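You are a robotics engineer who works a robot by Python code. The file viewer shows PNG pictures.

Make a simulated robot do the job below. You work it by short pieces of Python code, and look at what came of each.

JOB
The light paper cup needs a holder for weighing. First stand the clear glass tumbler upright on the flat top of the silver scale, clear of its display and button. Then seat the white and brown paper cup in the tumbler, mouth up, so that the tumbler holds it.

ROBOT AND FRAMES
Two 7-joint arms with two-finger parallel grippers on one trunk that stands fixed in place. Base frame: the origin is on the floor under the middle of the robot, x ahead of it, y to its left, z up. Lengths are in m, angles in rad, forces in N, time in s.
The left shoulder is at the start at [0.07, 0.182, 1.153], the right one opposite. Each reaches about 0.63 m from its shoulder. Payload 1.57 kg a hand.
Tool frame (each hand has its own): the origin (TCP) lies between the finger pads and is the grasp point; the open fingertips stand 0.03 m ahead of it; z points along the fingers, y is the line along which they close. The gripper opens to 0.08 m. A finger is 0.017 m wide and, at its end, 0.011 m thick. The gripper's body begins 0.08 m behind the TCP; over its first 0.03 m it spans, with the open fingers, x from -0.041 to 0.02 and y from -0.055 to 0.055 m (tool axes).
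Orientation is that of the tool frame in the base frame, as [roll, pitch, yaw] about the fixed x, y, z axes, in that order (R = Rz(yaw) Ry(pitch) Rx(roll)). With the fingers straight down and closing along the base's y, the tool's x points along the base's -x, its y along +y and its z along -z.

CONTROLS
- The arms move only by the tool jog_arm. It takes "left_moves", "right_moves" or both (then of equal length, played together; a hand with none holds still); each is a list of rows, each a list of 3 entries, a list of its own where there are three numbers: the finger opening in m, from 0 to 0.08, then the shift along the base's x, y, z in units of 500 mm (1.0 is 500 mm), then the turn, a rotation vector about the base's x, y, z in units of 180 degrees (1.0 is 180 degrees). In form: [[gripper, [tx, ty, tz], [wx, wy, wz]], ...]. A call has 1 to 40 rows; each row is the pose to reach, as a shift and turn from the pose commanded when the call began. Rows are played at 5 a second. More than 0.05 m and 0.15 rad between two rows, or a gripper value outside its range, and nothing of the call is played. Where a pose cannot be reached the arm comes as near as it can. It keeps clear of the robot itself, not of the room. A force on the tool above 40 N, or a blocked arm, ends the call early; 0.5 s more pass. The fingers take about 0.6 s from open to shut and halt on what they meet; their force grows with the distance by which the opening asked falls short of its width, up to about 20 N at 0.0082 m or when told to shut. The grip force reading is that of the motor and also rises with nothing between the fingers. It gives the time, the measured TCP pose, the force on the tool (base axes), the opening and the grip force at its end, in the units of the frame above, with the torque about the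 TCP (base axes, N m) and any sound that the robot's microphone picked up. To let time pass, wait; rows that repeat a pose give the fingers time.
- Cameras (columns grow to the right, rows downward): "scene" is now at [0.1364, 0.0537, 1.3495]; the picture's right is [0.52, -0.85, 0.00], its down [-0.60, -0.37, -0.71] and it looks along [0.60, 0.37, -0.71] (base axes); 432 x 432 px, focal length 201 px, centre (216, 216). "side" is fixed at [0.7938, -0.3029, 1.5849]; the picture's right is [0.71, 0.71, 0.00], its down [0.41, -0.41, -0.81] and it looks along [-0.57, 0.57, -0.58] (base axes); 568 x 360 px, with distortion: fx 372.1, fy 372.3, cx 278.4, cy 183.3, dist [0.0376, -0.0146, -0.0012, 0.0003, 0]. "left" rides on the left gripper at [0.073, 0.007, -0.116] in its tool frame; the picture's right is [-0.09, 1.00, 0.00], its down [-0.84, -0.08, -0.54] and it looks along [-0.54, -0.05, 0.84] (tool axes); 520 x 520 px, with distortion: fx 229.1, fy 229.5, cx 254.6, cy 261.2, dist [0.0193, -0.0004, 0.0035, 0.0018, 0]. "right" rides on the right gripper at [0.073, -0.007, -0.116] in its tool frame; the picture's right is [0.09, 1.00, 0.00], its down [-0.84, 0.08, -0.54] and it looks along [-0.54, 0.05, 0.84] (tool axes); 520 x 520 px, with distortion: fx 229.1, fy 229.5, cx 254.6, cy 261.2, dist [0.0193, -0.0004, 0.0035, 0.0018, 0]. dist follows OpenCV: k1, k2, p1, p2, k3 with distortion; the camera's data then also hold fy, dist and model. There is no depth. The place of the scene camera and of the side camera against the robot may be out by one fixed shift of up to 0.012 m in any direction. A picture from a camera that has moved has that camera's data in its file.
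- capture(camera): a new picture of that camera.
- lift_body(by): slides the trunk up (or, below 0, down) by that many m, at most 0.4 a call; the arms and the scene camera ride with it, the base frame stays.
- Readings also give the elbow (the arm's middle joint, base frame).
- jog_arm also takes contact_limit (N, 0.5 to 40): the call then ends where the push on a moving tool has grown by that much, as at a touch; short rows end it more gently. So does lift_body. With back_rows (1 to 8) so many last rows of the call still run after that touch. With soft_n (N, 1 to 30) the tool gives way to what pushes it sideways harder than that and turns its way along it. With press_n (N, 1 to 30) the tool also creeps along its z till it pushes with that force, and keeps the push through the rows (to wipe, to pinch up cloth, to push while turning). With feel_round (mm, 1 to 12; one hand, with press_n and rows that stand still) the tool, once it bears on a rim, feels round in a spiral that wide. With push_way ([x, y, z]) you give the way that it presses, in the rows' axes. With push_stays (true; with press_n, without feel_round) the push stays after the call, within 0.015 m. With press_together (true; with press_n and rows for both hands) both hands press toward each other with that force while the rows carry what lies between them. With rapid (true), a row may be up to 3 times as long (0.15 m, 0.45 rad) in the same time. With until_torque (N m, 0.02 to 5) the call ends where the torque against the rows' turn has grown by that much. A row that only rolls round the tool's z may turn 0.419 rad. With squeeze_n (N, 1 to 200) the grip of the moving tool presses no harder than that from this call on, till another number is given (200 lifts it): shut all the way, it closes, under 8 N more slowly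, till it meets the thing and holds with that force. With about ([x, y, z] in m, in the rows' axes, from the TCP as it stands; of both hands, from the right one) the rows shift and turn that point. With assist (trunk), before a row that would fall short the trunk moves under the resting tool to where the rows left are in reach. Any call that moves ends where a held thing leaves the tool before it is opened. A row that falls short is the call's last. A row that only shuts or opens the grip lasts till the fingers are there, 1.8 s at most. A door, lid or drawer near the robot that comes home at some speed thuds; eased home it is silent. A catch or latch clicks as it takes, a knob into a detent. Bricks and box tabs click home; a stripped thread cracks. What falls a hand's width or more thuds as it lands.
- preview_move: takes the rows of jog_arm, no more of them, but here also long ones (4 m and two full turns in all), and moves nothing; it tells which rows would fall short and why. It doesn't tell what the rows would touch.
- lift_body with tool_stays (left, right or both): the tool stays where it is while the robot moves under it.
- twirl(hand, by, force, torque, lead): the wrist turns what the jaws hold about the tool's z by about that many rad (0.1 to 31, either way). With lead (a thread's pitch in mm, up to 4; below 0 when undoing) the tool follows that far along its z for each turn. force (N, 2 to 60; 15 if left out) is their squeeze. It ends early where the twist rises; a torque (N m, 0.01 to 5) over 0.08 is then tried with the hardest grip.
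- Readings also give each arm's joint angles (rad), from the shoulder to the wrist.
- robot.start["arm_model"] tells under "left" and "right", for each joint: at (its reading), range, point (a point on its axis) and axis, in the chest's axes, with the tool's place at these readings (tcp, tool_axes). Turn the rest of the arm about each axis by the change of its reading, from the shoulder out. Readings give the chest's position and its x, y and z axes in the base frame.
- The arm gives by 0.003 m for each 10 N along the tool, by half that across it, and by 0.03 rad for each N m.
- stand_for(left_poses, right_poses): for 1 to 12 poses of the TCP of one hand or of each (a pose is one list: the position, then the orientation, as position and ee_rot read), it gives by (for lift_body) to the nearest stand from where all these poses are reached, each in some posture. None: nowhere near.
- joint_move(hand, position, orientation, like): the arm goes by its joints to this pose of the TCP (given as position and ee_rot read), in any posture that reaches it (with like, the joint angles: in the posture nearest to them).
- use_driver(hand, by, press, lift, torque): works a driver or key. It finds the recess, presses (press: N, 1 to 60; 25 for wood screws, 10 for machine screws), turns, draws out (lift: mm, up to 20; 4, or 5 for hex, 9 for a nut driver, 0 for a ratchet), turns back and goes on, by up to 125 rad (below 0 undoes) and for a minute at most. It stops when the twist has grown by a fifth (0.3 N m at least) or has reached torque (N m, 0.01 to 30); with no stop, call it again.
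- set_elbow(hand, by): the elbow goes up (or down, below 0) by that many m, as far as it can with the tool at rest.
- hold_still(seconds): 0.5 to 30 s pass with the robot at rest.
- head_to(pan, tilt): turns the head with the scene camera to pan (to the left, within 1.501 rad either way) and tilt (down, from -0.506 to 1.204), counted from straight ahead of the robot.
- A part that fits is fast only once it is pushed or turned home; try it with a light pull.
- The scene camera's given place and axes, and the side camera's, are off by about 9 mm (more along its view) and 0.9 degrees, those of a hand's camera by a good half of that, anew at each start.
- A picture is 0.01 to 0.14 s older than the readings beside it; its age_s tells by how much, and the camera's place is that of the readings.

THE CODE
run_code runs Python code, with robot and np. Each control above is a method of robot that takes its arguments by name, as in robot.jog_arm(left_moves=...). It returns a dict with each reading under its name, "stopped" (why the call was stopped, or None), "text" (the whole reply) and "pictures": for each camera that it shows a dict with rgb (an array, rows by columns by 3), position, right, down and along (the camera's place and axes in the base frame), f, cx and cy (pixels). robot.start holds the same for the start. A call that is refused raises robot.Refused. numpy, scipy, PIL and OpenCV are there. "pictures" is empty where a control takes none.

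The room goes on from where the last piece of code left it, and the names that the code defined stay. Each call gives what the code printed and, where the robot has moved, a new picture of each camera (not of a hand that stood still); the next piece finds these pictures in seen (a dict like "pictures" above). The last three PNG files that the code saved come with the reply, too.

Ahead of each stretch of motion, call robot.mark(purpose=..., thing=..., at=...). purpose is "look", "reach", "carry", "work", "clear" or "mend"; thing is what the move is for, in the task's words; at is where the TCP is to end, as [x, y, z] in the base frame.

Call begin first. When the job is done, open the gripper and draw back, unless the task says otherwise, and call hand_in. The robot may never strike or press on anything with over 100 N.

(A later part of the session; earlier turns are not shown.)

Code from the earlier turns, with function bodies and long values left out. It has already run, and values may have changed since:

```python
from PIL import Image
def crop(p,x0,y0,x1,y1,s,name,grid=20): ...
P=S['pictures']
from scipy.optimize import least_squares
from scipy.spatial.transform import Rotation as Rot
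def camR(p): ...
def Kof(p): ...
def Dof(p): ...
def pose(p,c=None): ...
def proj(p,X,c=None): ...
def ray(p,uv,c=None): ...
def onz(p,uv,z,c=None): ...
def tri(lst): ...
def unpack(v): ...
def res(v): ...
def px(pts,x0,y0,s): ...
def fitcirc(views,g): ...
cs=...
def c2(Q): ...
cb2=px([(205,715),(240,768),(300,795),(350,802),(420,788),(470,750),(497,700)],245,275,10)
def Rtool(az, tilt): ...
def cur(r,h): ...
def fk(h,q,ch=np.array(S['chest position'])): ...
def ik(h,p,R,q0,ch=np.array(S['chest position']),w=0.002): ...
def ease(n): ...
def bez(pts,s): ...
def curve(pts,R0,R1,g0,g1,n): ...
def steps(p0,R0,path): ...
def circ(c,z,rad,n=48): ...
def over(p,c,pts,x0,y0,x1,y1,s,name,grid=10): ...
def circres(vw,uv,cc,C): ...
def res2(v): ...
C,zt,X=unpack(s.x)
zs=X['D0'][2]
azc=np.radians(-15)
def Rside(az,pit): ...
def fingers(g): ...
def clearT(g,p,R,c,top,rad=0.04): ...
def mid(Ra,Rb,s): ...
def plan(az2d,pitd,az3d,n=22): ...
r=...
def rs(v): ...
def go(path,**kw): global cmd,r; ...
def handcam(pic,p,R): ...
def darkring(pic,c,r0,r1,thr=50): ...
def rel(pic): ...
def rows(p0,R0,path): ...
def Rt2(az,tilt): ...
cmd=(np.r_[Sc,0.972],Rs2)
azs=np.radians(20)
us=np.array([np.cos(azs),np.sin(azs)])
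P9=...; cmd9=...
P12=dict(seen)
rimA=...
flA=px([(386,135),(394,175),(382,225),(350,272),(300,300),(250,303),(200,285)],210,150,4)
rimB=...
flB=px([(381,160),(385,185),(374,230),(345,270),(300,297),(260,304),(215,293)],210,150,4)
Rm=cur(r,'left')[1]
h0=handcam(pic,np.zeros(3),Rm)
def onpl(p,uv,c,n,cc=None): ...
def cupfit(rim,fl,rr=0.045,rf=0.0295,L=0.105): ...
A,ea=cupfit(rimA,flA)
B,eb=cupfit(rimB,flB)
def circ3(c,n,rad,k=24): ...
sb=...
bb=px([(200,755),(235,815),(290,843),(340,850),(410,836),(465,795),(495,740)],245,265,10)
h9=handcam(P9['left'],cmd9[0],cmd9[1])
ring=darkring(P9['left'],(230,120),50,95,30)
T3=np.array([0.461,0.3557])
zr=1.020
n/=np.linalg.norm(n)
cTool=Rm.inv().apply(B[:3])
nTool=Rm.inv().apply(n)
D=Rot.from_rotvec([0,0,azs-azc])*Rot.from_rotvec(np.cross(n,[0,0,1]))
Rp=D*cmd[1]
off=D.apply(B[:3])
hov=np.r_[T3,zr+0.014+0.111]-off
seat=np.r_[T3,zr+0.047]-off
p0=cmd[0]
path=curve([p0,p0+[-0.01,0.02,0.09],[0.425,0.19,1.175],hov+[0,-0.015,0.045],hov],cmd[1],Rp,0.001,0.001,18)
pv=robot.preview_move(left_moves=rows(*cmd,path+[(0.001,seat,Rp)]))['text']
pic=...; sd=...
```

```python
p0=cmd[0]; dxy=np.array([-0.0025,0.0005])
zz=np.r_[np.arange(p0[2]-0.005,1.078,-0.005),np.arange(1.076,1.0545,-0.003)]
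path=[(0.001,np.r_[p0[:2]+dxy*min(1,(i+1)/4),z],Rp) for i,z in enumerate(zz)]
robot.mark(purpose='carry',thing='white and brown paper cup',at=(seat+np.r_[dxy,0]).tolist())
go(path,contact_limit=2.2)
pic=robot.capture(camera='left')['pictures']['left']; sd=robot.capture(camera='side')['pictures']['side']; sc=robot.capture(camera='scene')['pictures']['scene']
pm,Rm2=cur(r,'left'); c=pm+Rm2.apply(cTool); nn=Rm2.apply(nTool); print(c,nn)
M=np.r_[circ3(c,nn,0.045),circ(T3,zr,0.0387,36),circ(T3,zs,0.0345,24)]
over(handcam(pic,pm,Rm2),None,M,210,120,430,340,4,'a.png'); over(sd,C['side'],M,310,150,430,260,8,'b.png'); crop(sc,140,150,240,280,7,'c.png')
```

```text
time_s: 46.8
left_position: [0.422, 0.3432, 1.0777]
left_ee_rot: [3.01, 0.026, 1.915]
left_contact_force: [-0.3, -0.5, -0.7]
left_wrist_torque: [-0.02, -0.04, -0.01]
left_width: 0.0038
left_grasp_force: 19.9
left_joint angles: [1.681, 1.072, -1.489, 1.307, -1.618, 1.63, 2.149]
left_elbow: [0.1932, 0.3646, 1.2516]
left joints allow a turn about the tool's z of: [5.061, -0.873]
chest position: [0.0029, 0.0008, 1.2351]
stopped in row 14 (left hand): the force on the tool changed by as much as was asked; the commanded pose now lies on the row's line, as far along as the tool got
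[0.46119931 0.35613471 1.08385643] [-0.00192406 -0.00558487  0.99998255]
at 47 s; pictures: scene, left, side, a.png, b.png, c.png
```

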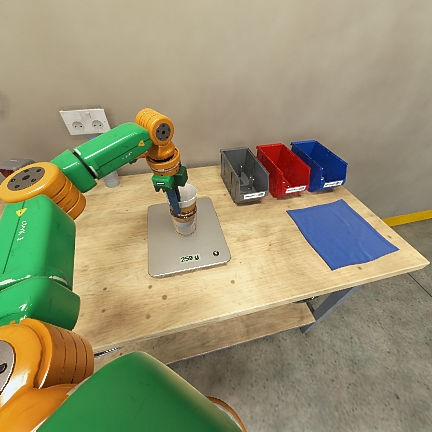

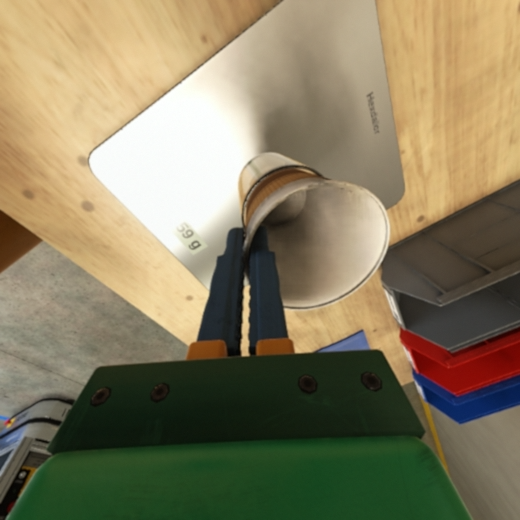

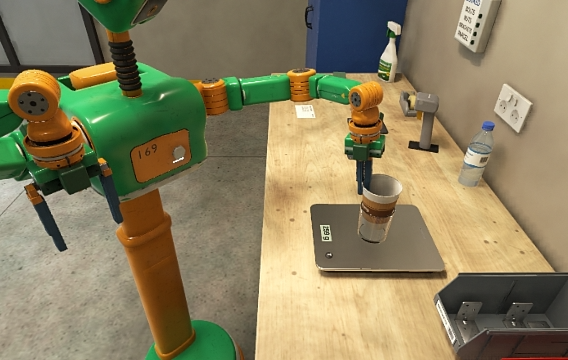

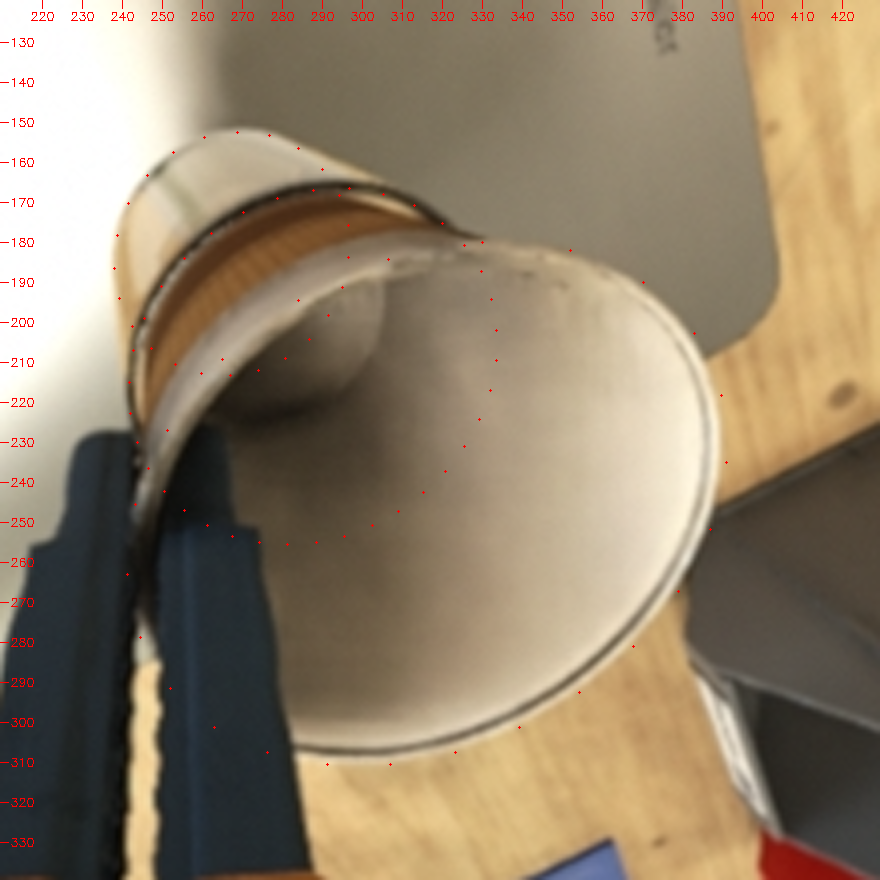

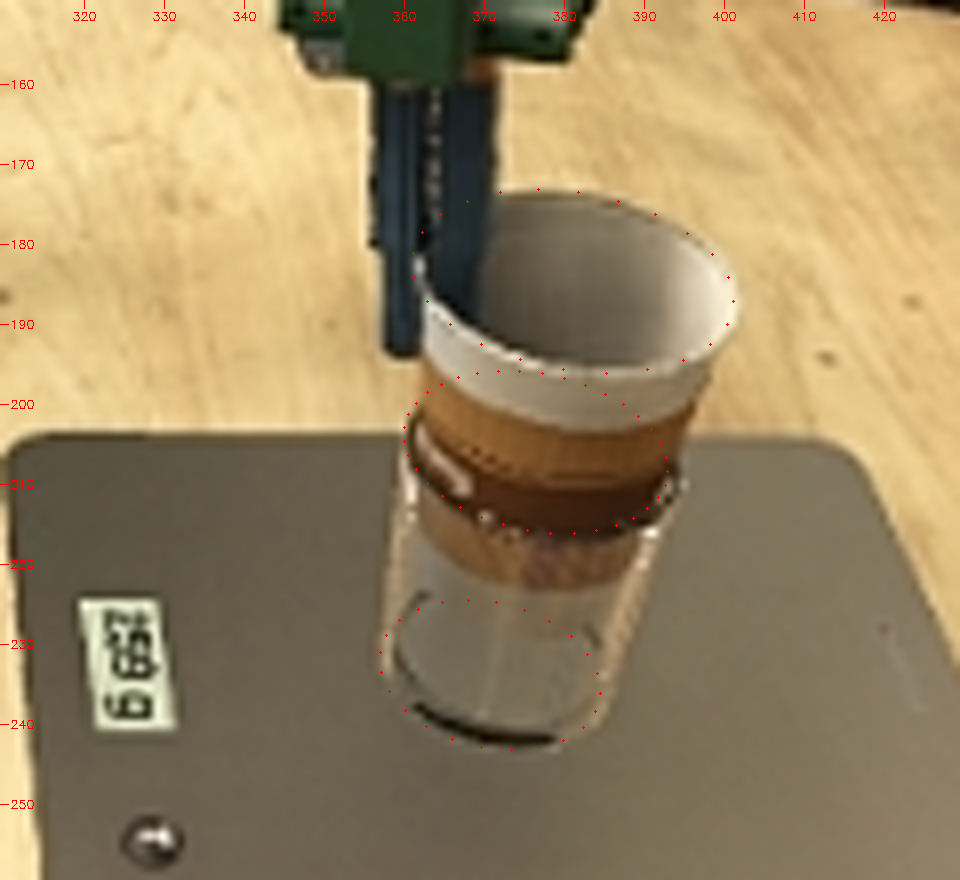

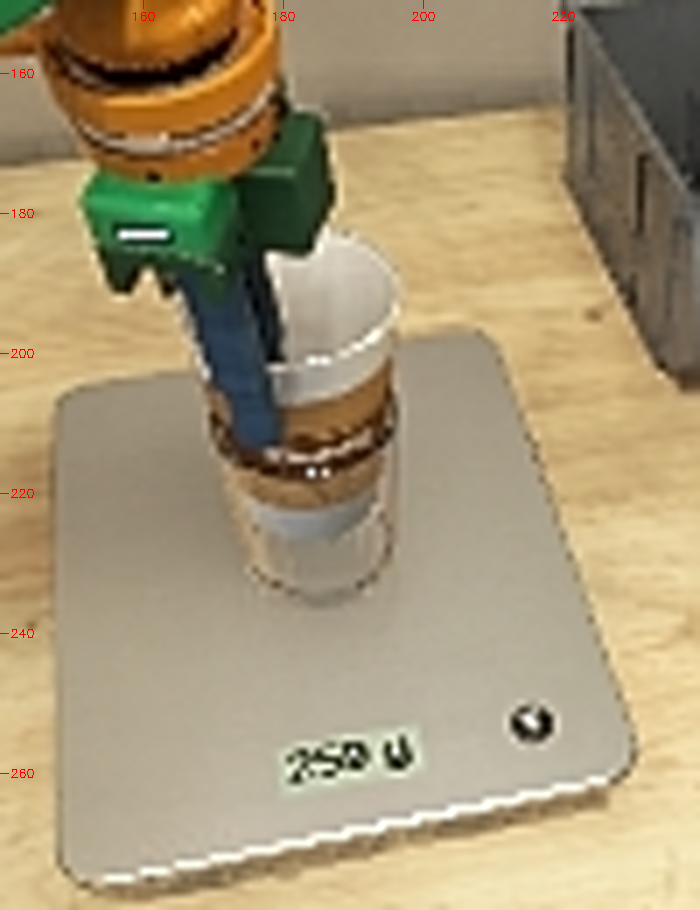

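```python
cmd=(cmd[0],Rp); p0=cmd[0]; dxy=np.array([-0.0011,-0.0011])
path=[(0.001,np.r_[p0[:2]+dxy*min(1,(i+1)/2),p0[2]-0.002*(i+1)],Rp) for i in range(10)]
robot.mark(purpose='carry',thing='white and brown paper cup',at=np.r_[p0[:2]+dxy,1.066].tolist())
go(path,contact_limit=3.5)
pic=robot.capture(camera='left')['pictures']['left']; sd=robot.capture(camera='side')['pictures']['side']; sc=robot.capture(camera='scene')['pictures']['scene']
pm,Rm2=cur(r,'left'); c=pm+Rm2.apply(cTool); nn=Rm2.apply(nTool); print(c,nn)
M=np.r_[circ3(c,nn,0.045),circ(T3,zr,0.0387,36),circ(T3,zs,0.0345,24)]
over(handcam(pic,pm,Rm2),None,M,210,120,430,340,4,'a.png'); over(sd,C['side'],M,310,150,430,260,8,'b.png')
```

```text
time_s: 47.9
left_position: [0.42, 0.3421, 1.0769]
left_ee_rot: [3.009, 0.026, 1.915]
left_contact_force: [0.1, -0.3, 0.7]
left_wrist_torque: [0.03, -0.06, -0.04]
left_width: 0.0038
left_grasp_force: 20.0
left_joint angles: [1.677, 1.075, -1.487, 1.316, -1.618, 1.628, 2.152]
left_elbow: [0.1968, 0.363, 1.2505]
left joints allow a turn about the tool's z of: [5.061, -0.873]
chest position: [0.0027, 0.0005, 1.2349]
stopped in row 3 (left hand): the force on the tool changed by as much as was asked; the commanded pose now lies on the row's line, as far along as the tool got
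[0.45919316 0.35503365 1.08309768] [-0.00286492 -0.00592226  0.99997836]
at 48 s; pictures: scene, side, a.png, b.png
```

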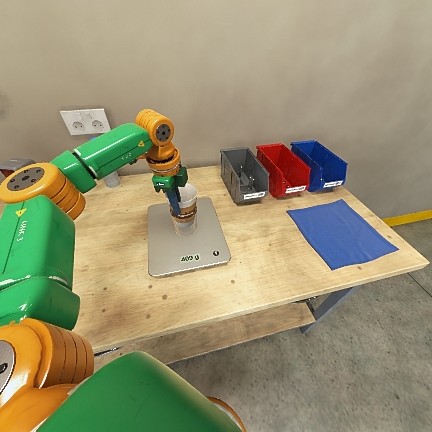

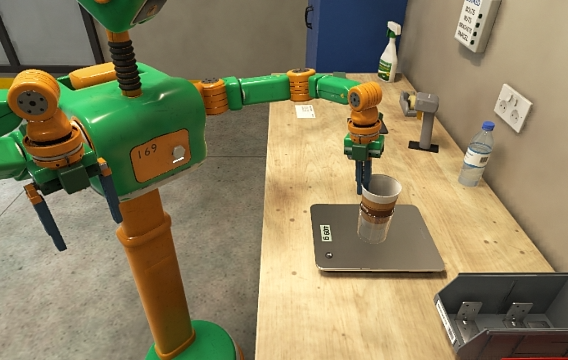

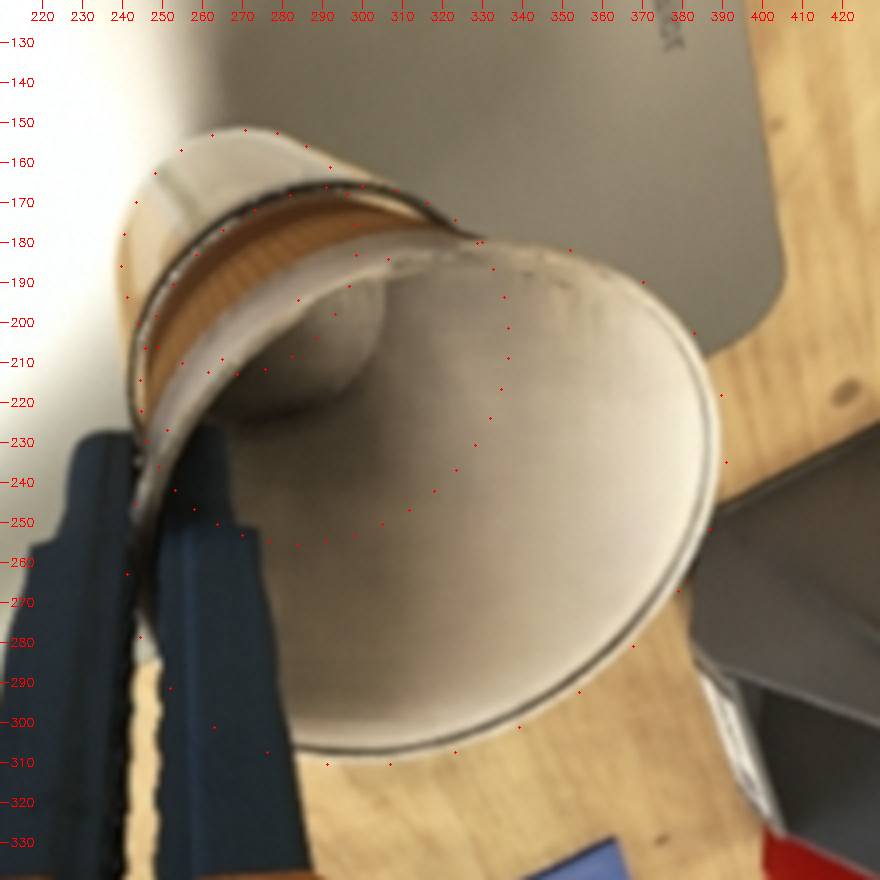

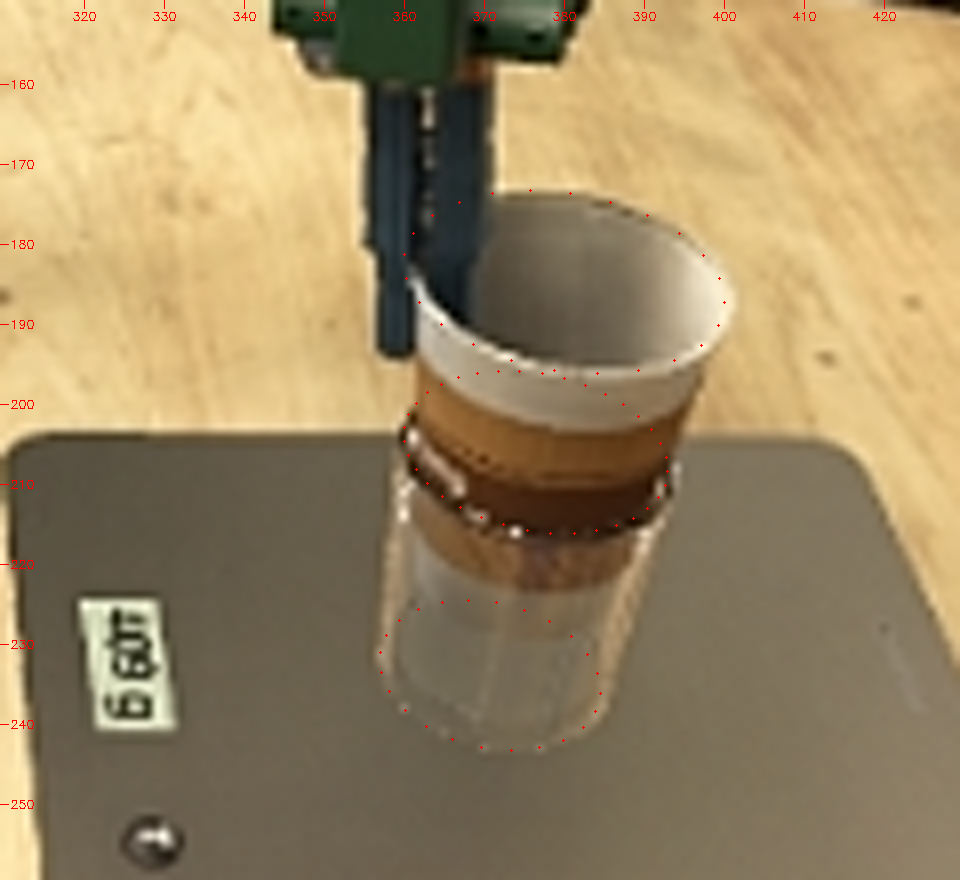

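```python
cmd=(cmd[0],Rp); p0=cmd[0]; end=p0+np.r_[-0.07*us,0.10]
path=curve([p0,p0-Rp.apply([0,0,0.06]),p0-Rp.apply([0,0,0.09]),end],Rp,Rp,0.03,0.03,9)
path=[(0.03+0.05*np.clip((i-3)/4,0,1),p,R) for i,(g,p,R) in enumerate(path)]
print([(round(g,3),(p-p0).round(3).tolist()) for g,p,R in path])
pv=robot.preview_move(left_moves=rows(*cmd,path))['text']; print(pv)
if pv.startswith('every'):
    robot.mark(purpose='clear',thing='white and brown paper cup',at=end.tolist())
    go([(0.03,*cmd)]+path)
    sd=robot.capture(camera='side')['pictures']['side']; sc=robot.capture(camera='scene')['pictures']['scene']
    M=np.r_[circ(T3,1.083,0.045,24),circ(T3,zs,0.0345,24)]
    over(sd,C['side'],M,305,150,450,280,7,'a.png'); over(sc,C['scene'],M,140,160,240,280,7,'b.png')
    Image.fromarray(np.vstack([P['side']['rgb'],sd['rgb']])).resize((852,1080)).save('c.png')
```

```text
[(np.float64(0.03), [-0.001, -0.0, 0.006]), (np.float64(0.03), [-0.003, -0.001, 0.022]), (np.float64(0.03), [-0.007, -0.001, 0.043]), (np.float64(0.03), [-0.012, -0.003, 0.061]), (np.float64(0.042), [-0.02, -0.006, 0.075]), (np.float64(0.055), [-0.031, -0.01, 0.086]), (np.float64(0.068), [-0.047, -0.016, 0.095]), (np.float64(0.08), [-0.061, -0.022, 0.099]), (np.float64(0.08), [-0.066, -0.024, 0.1])]
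every row is in reach
time_s: 50.5
left_position: [0.3544, 0.3191, 1.1765]
left_ee_rot: [3.012, 0.025, 1.924]
left_contact_force: [-0.1, 0.0, 0.8]
left_wrist_torque: [-0.01, 0.02, -0.03]
left_width: 0.0797
left_grasp_force: 0.1
left_joint angles: [2.026, 1.183, -1.461, 1.606, -1.445, 1.983, 2.374]
left_elbow: [0.1612, 0.3749, 1.2803]
left joints allow a turn about the tool's z of: [5.061, -0.524]
chest position: [0.0024, 0.0006, 1.2329]
at 50 s; pictures: scene, left, side, a.png, b.png, c.png
```

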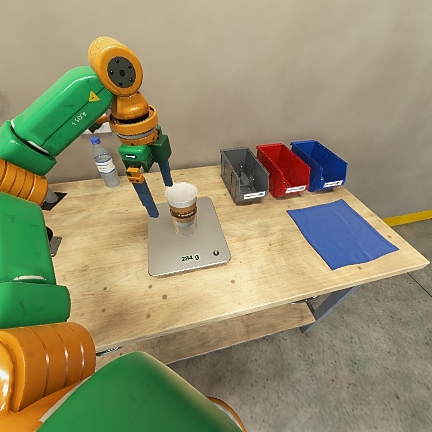

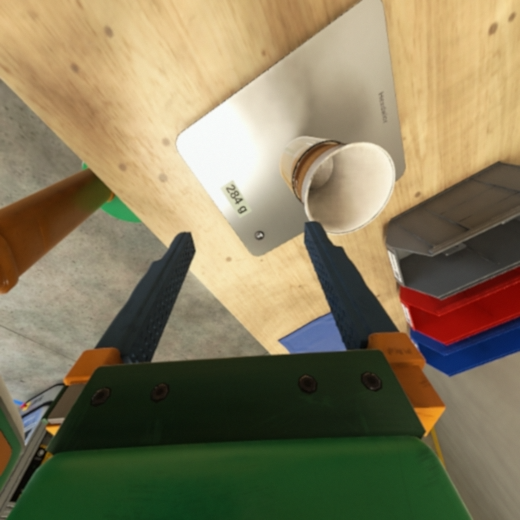

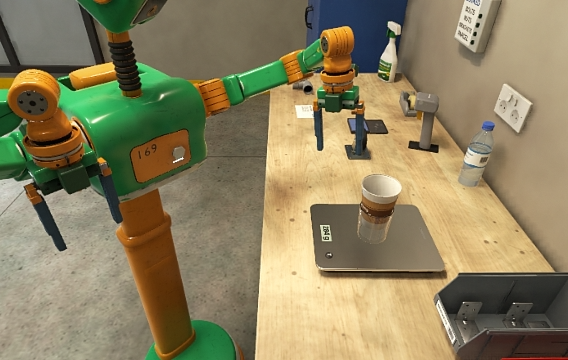

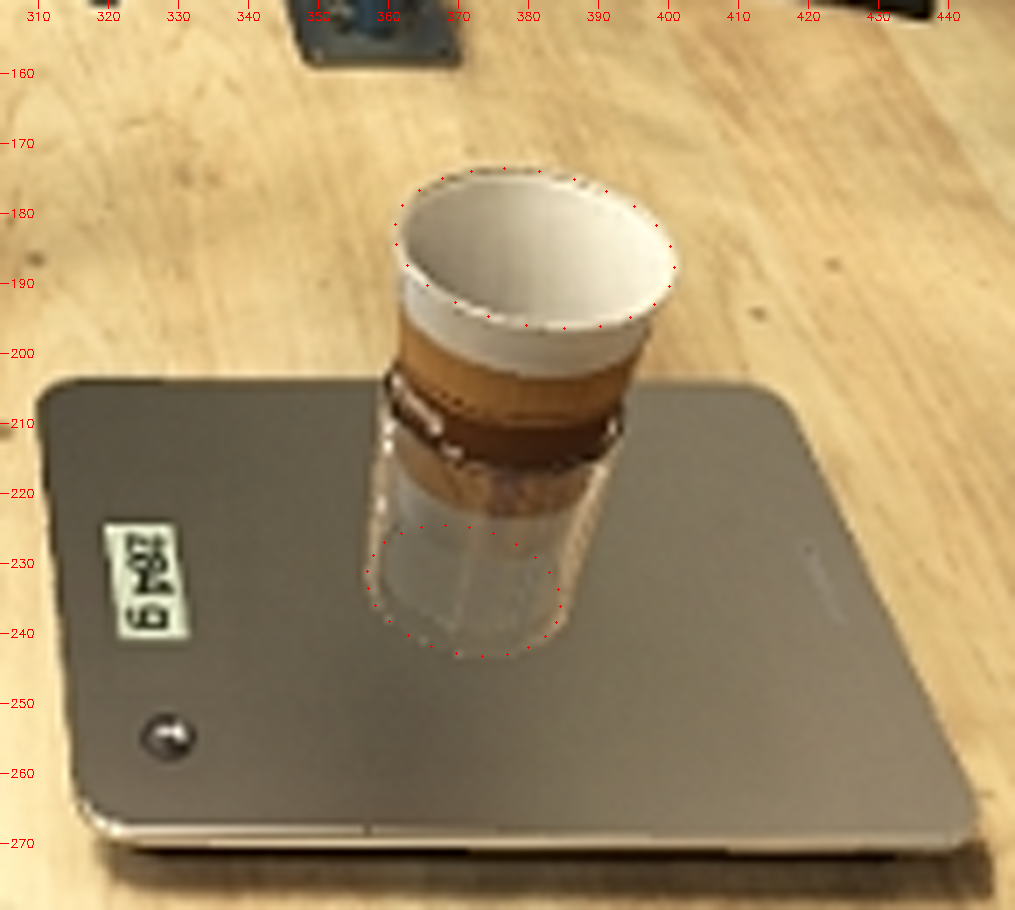

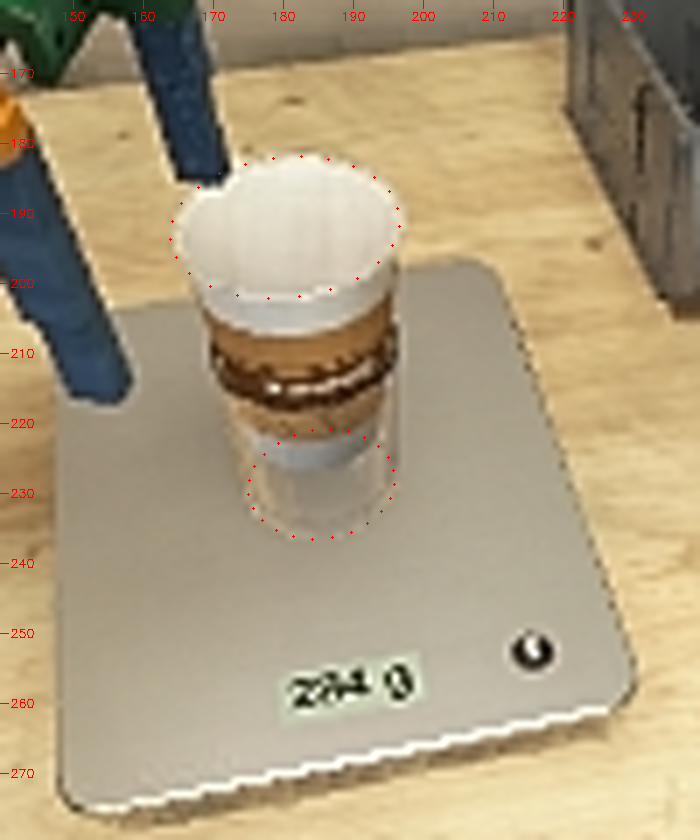

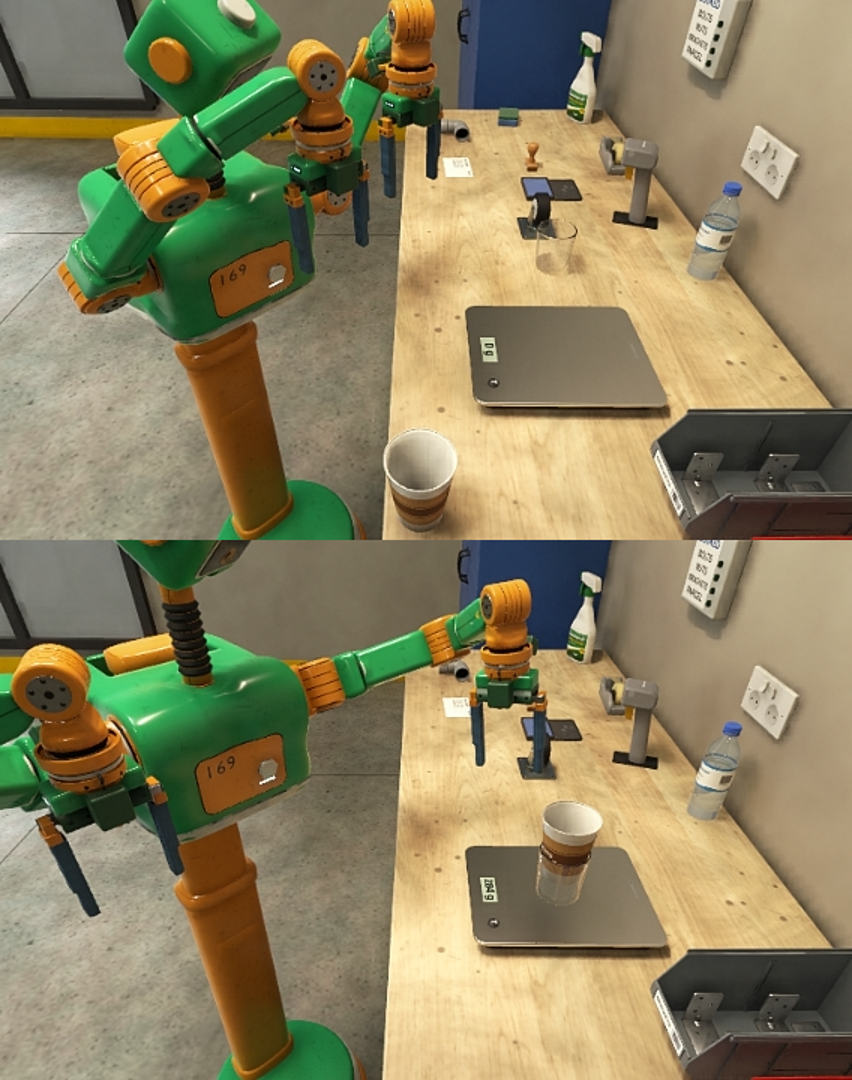

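Request:
hand_in()

```text
Handed in.
```

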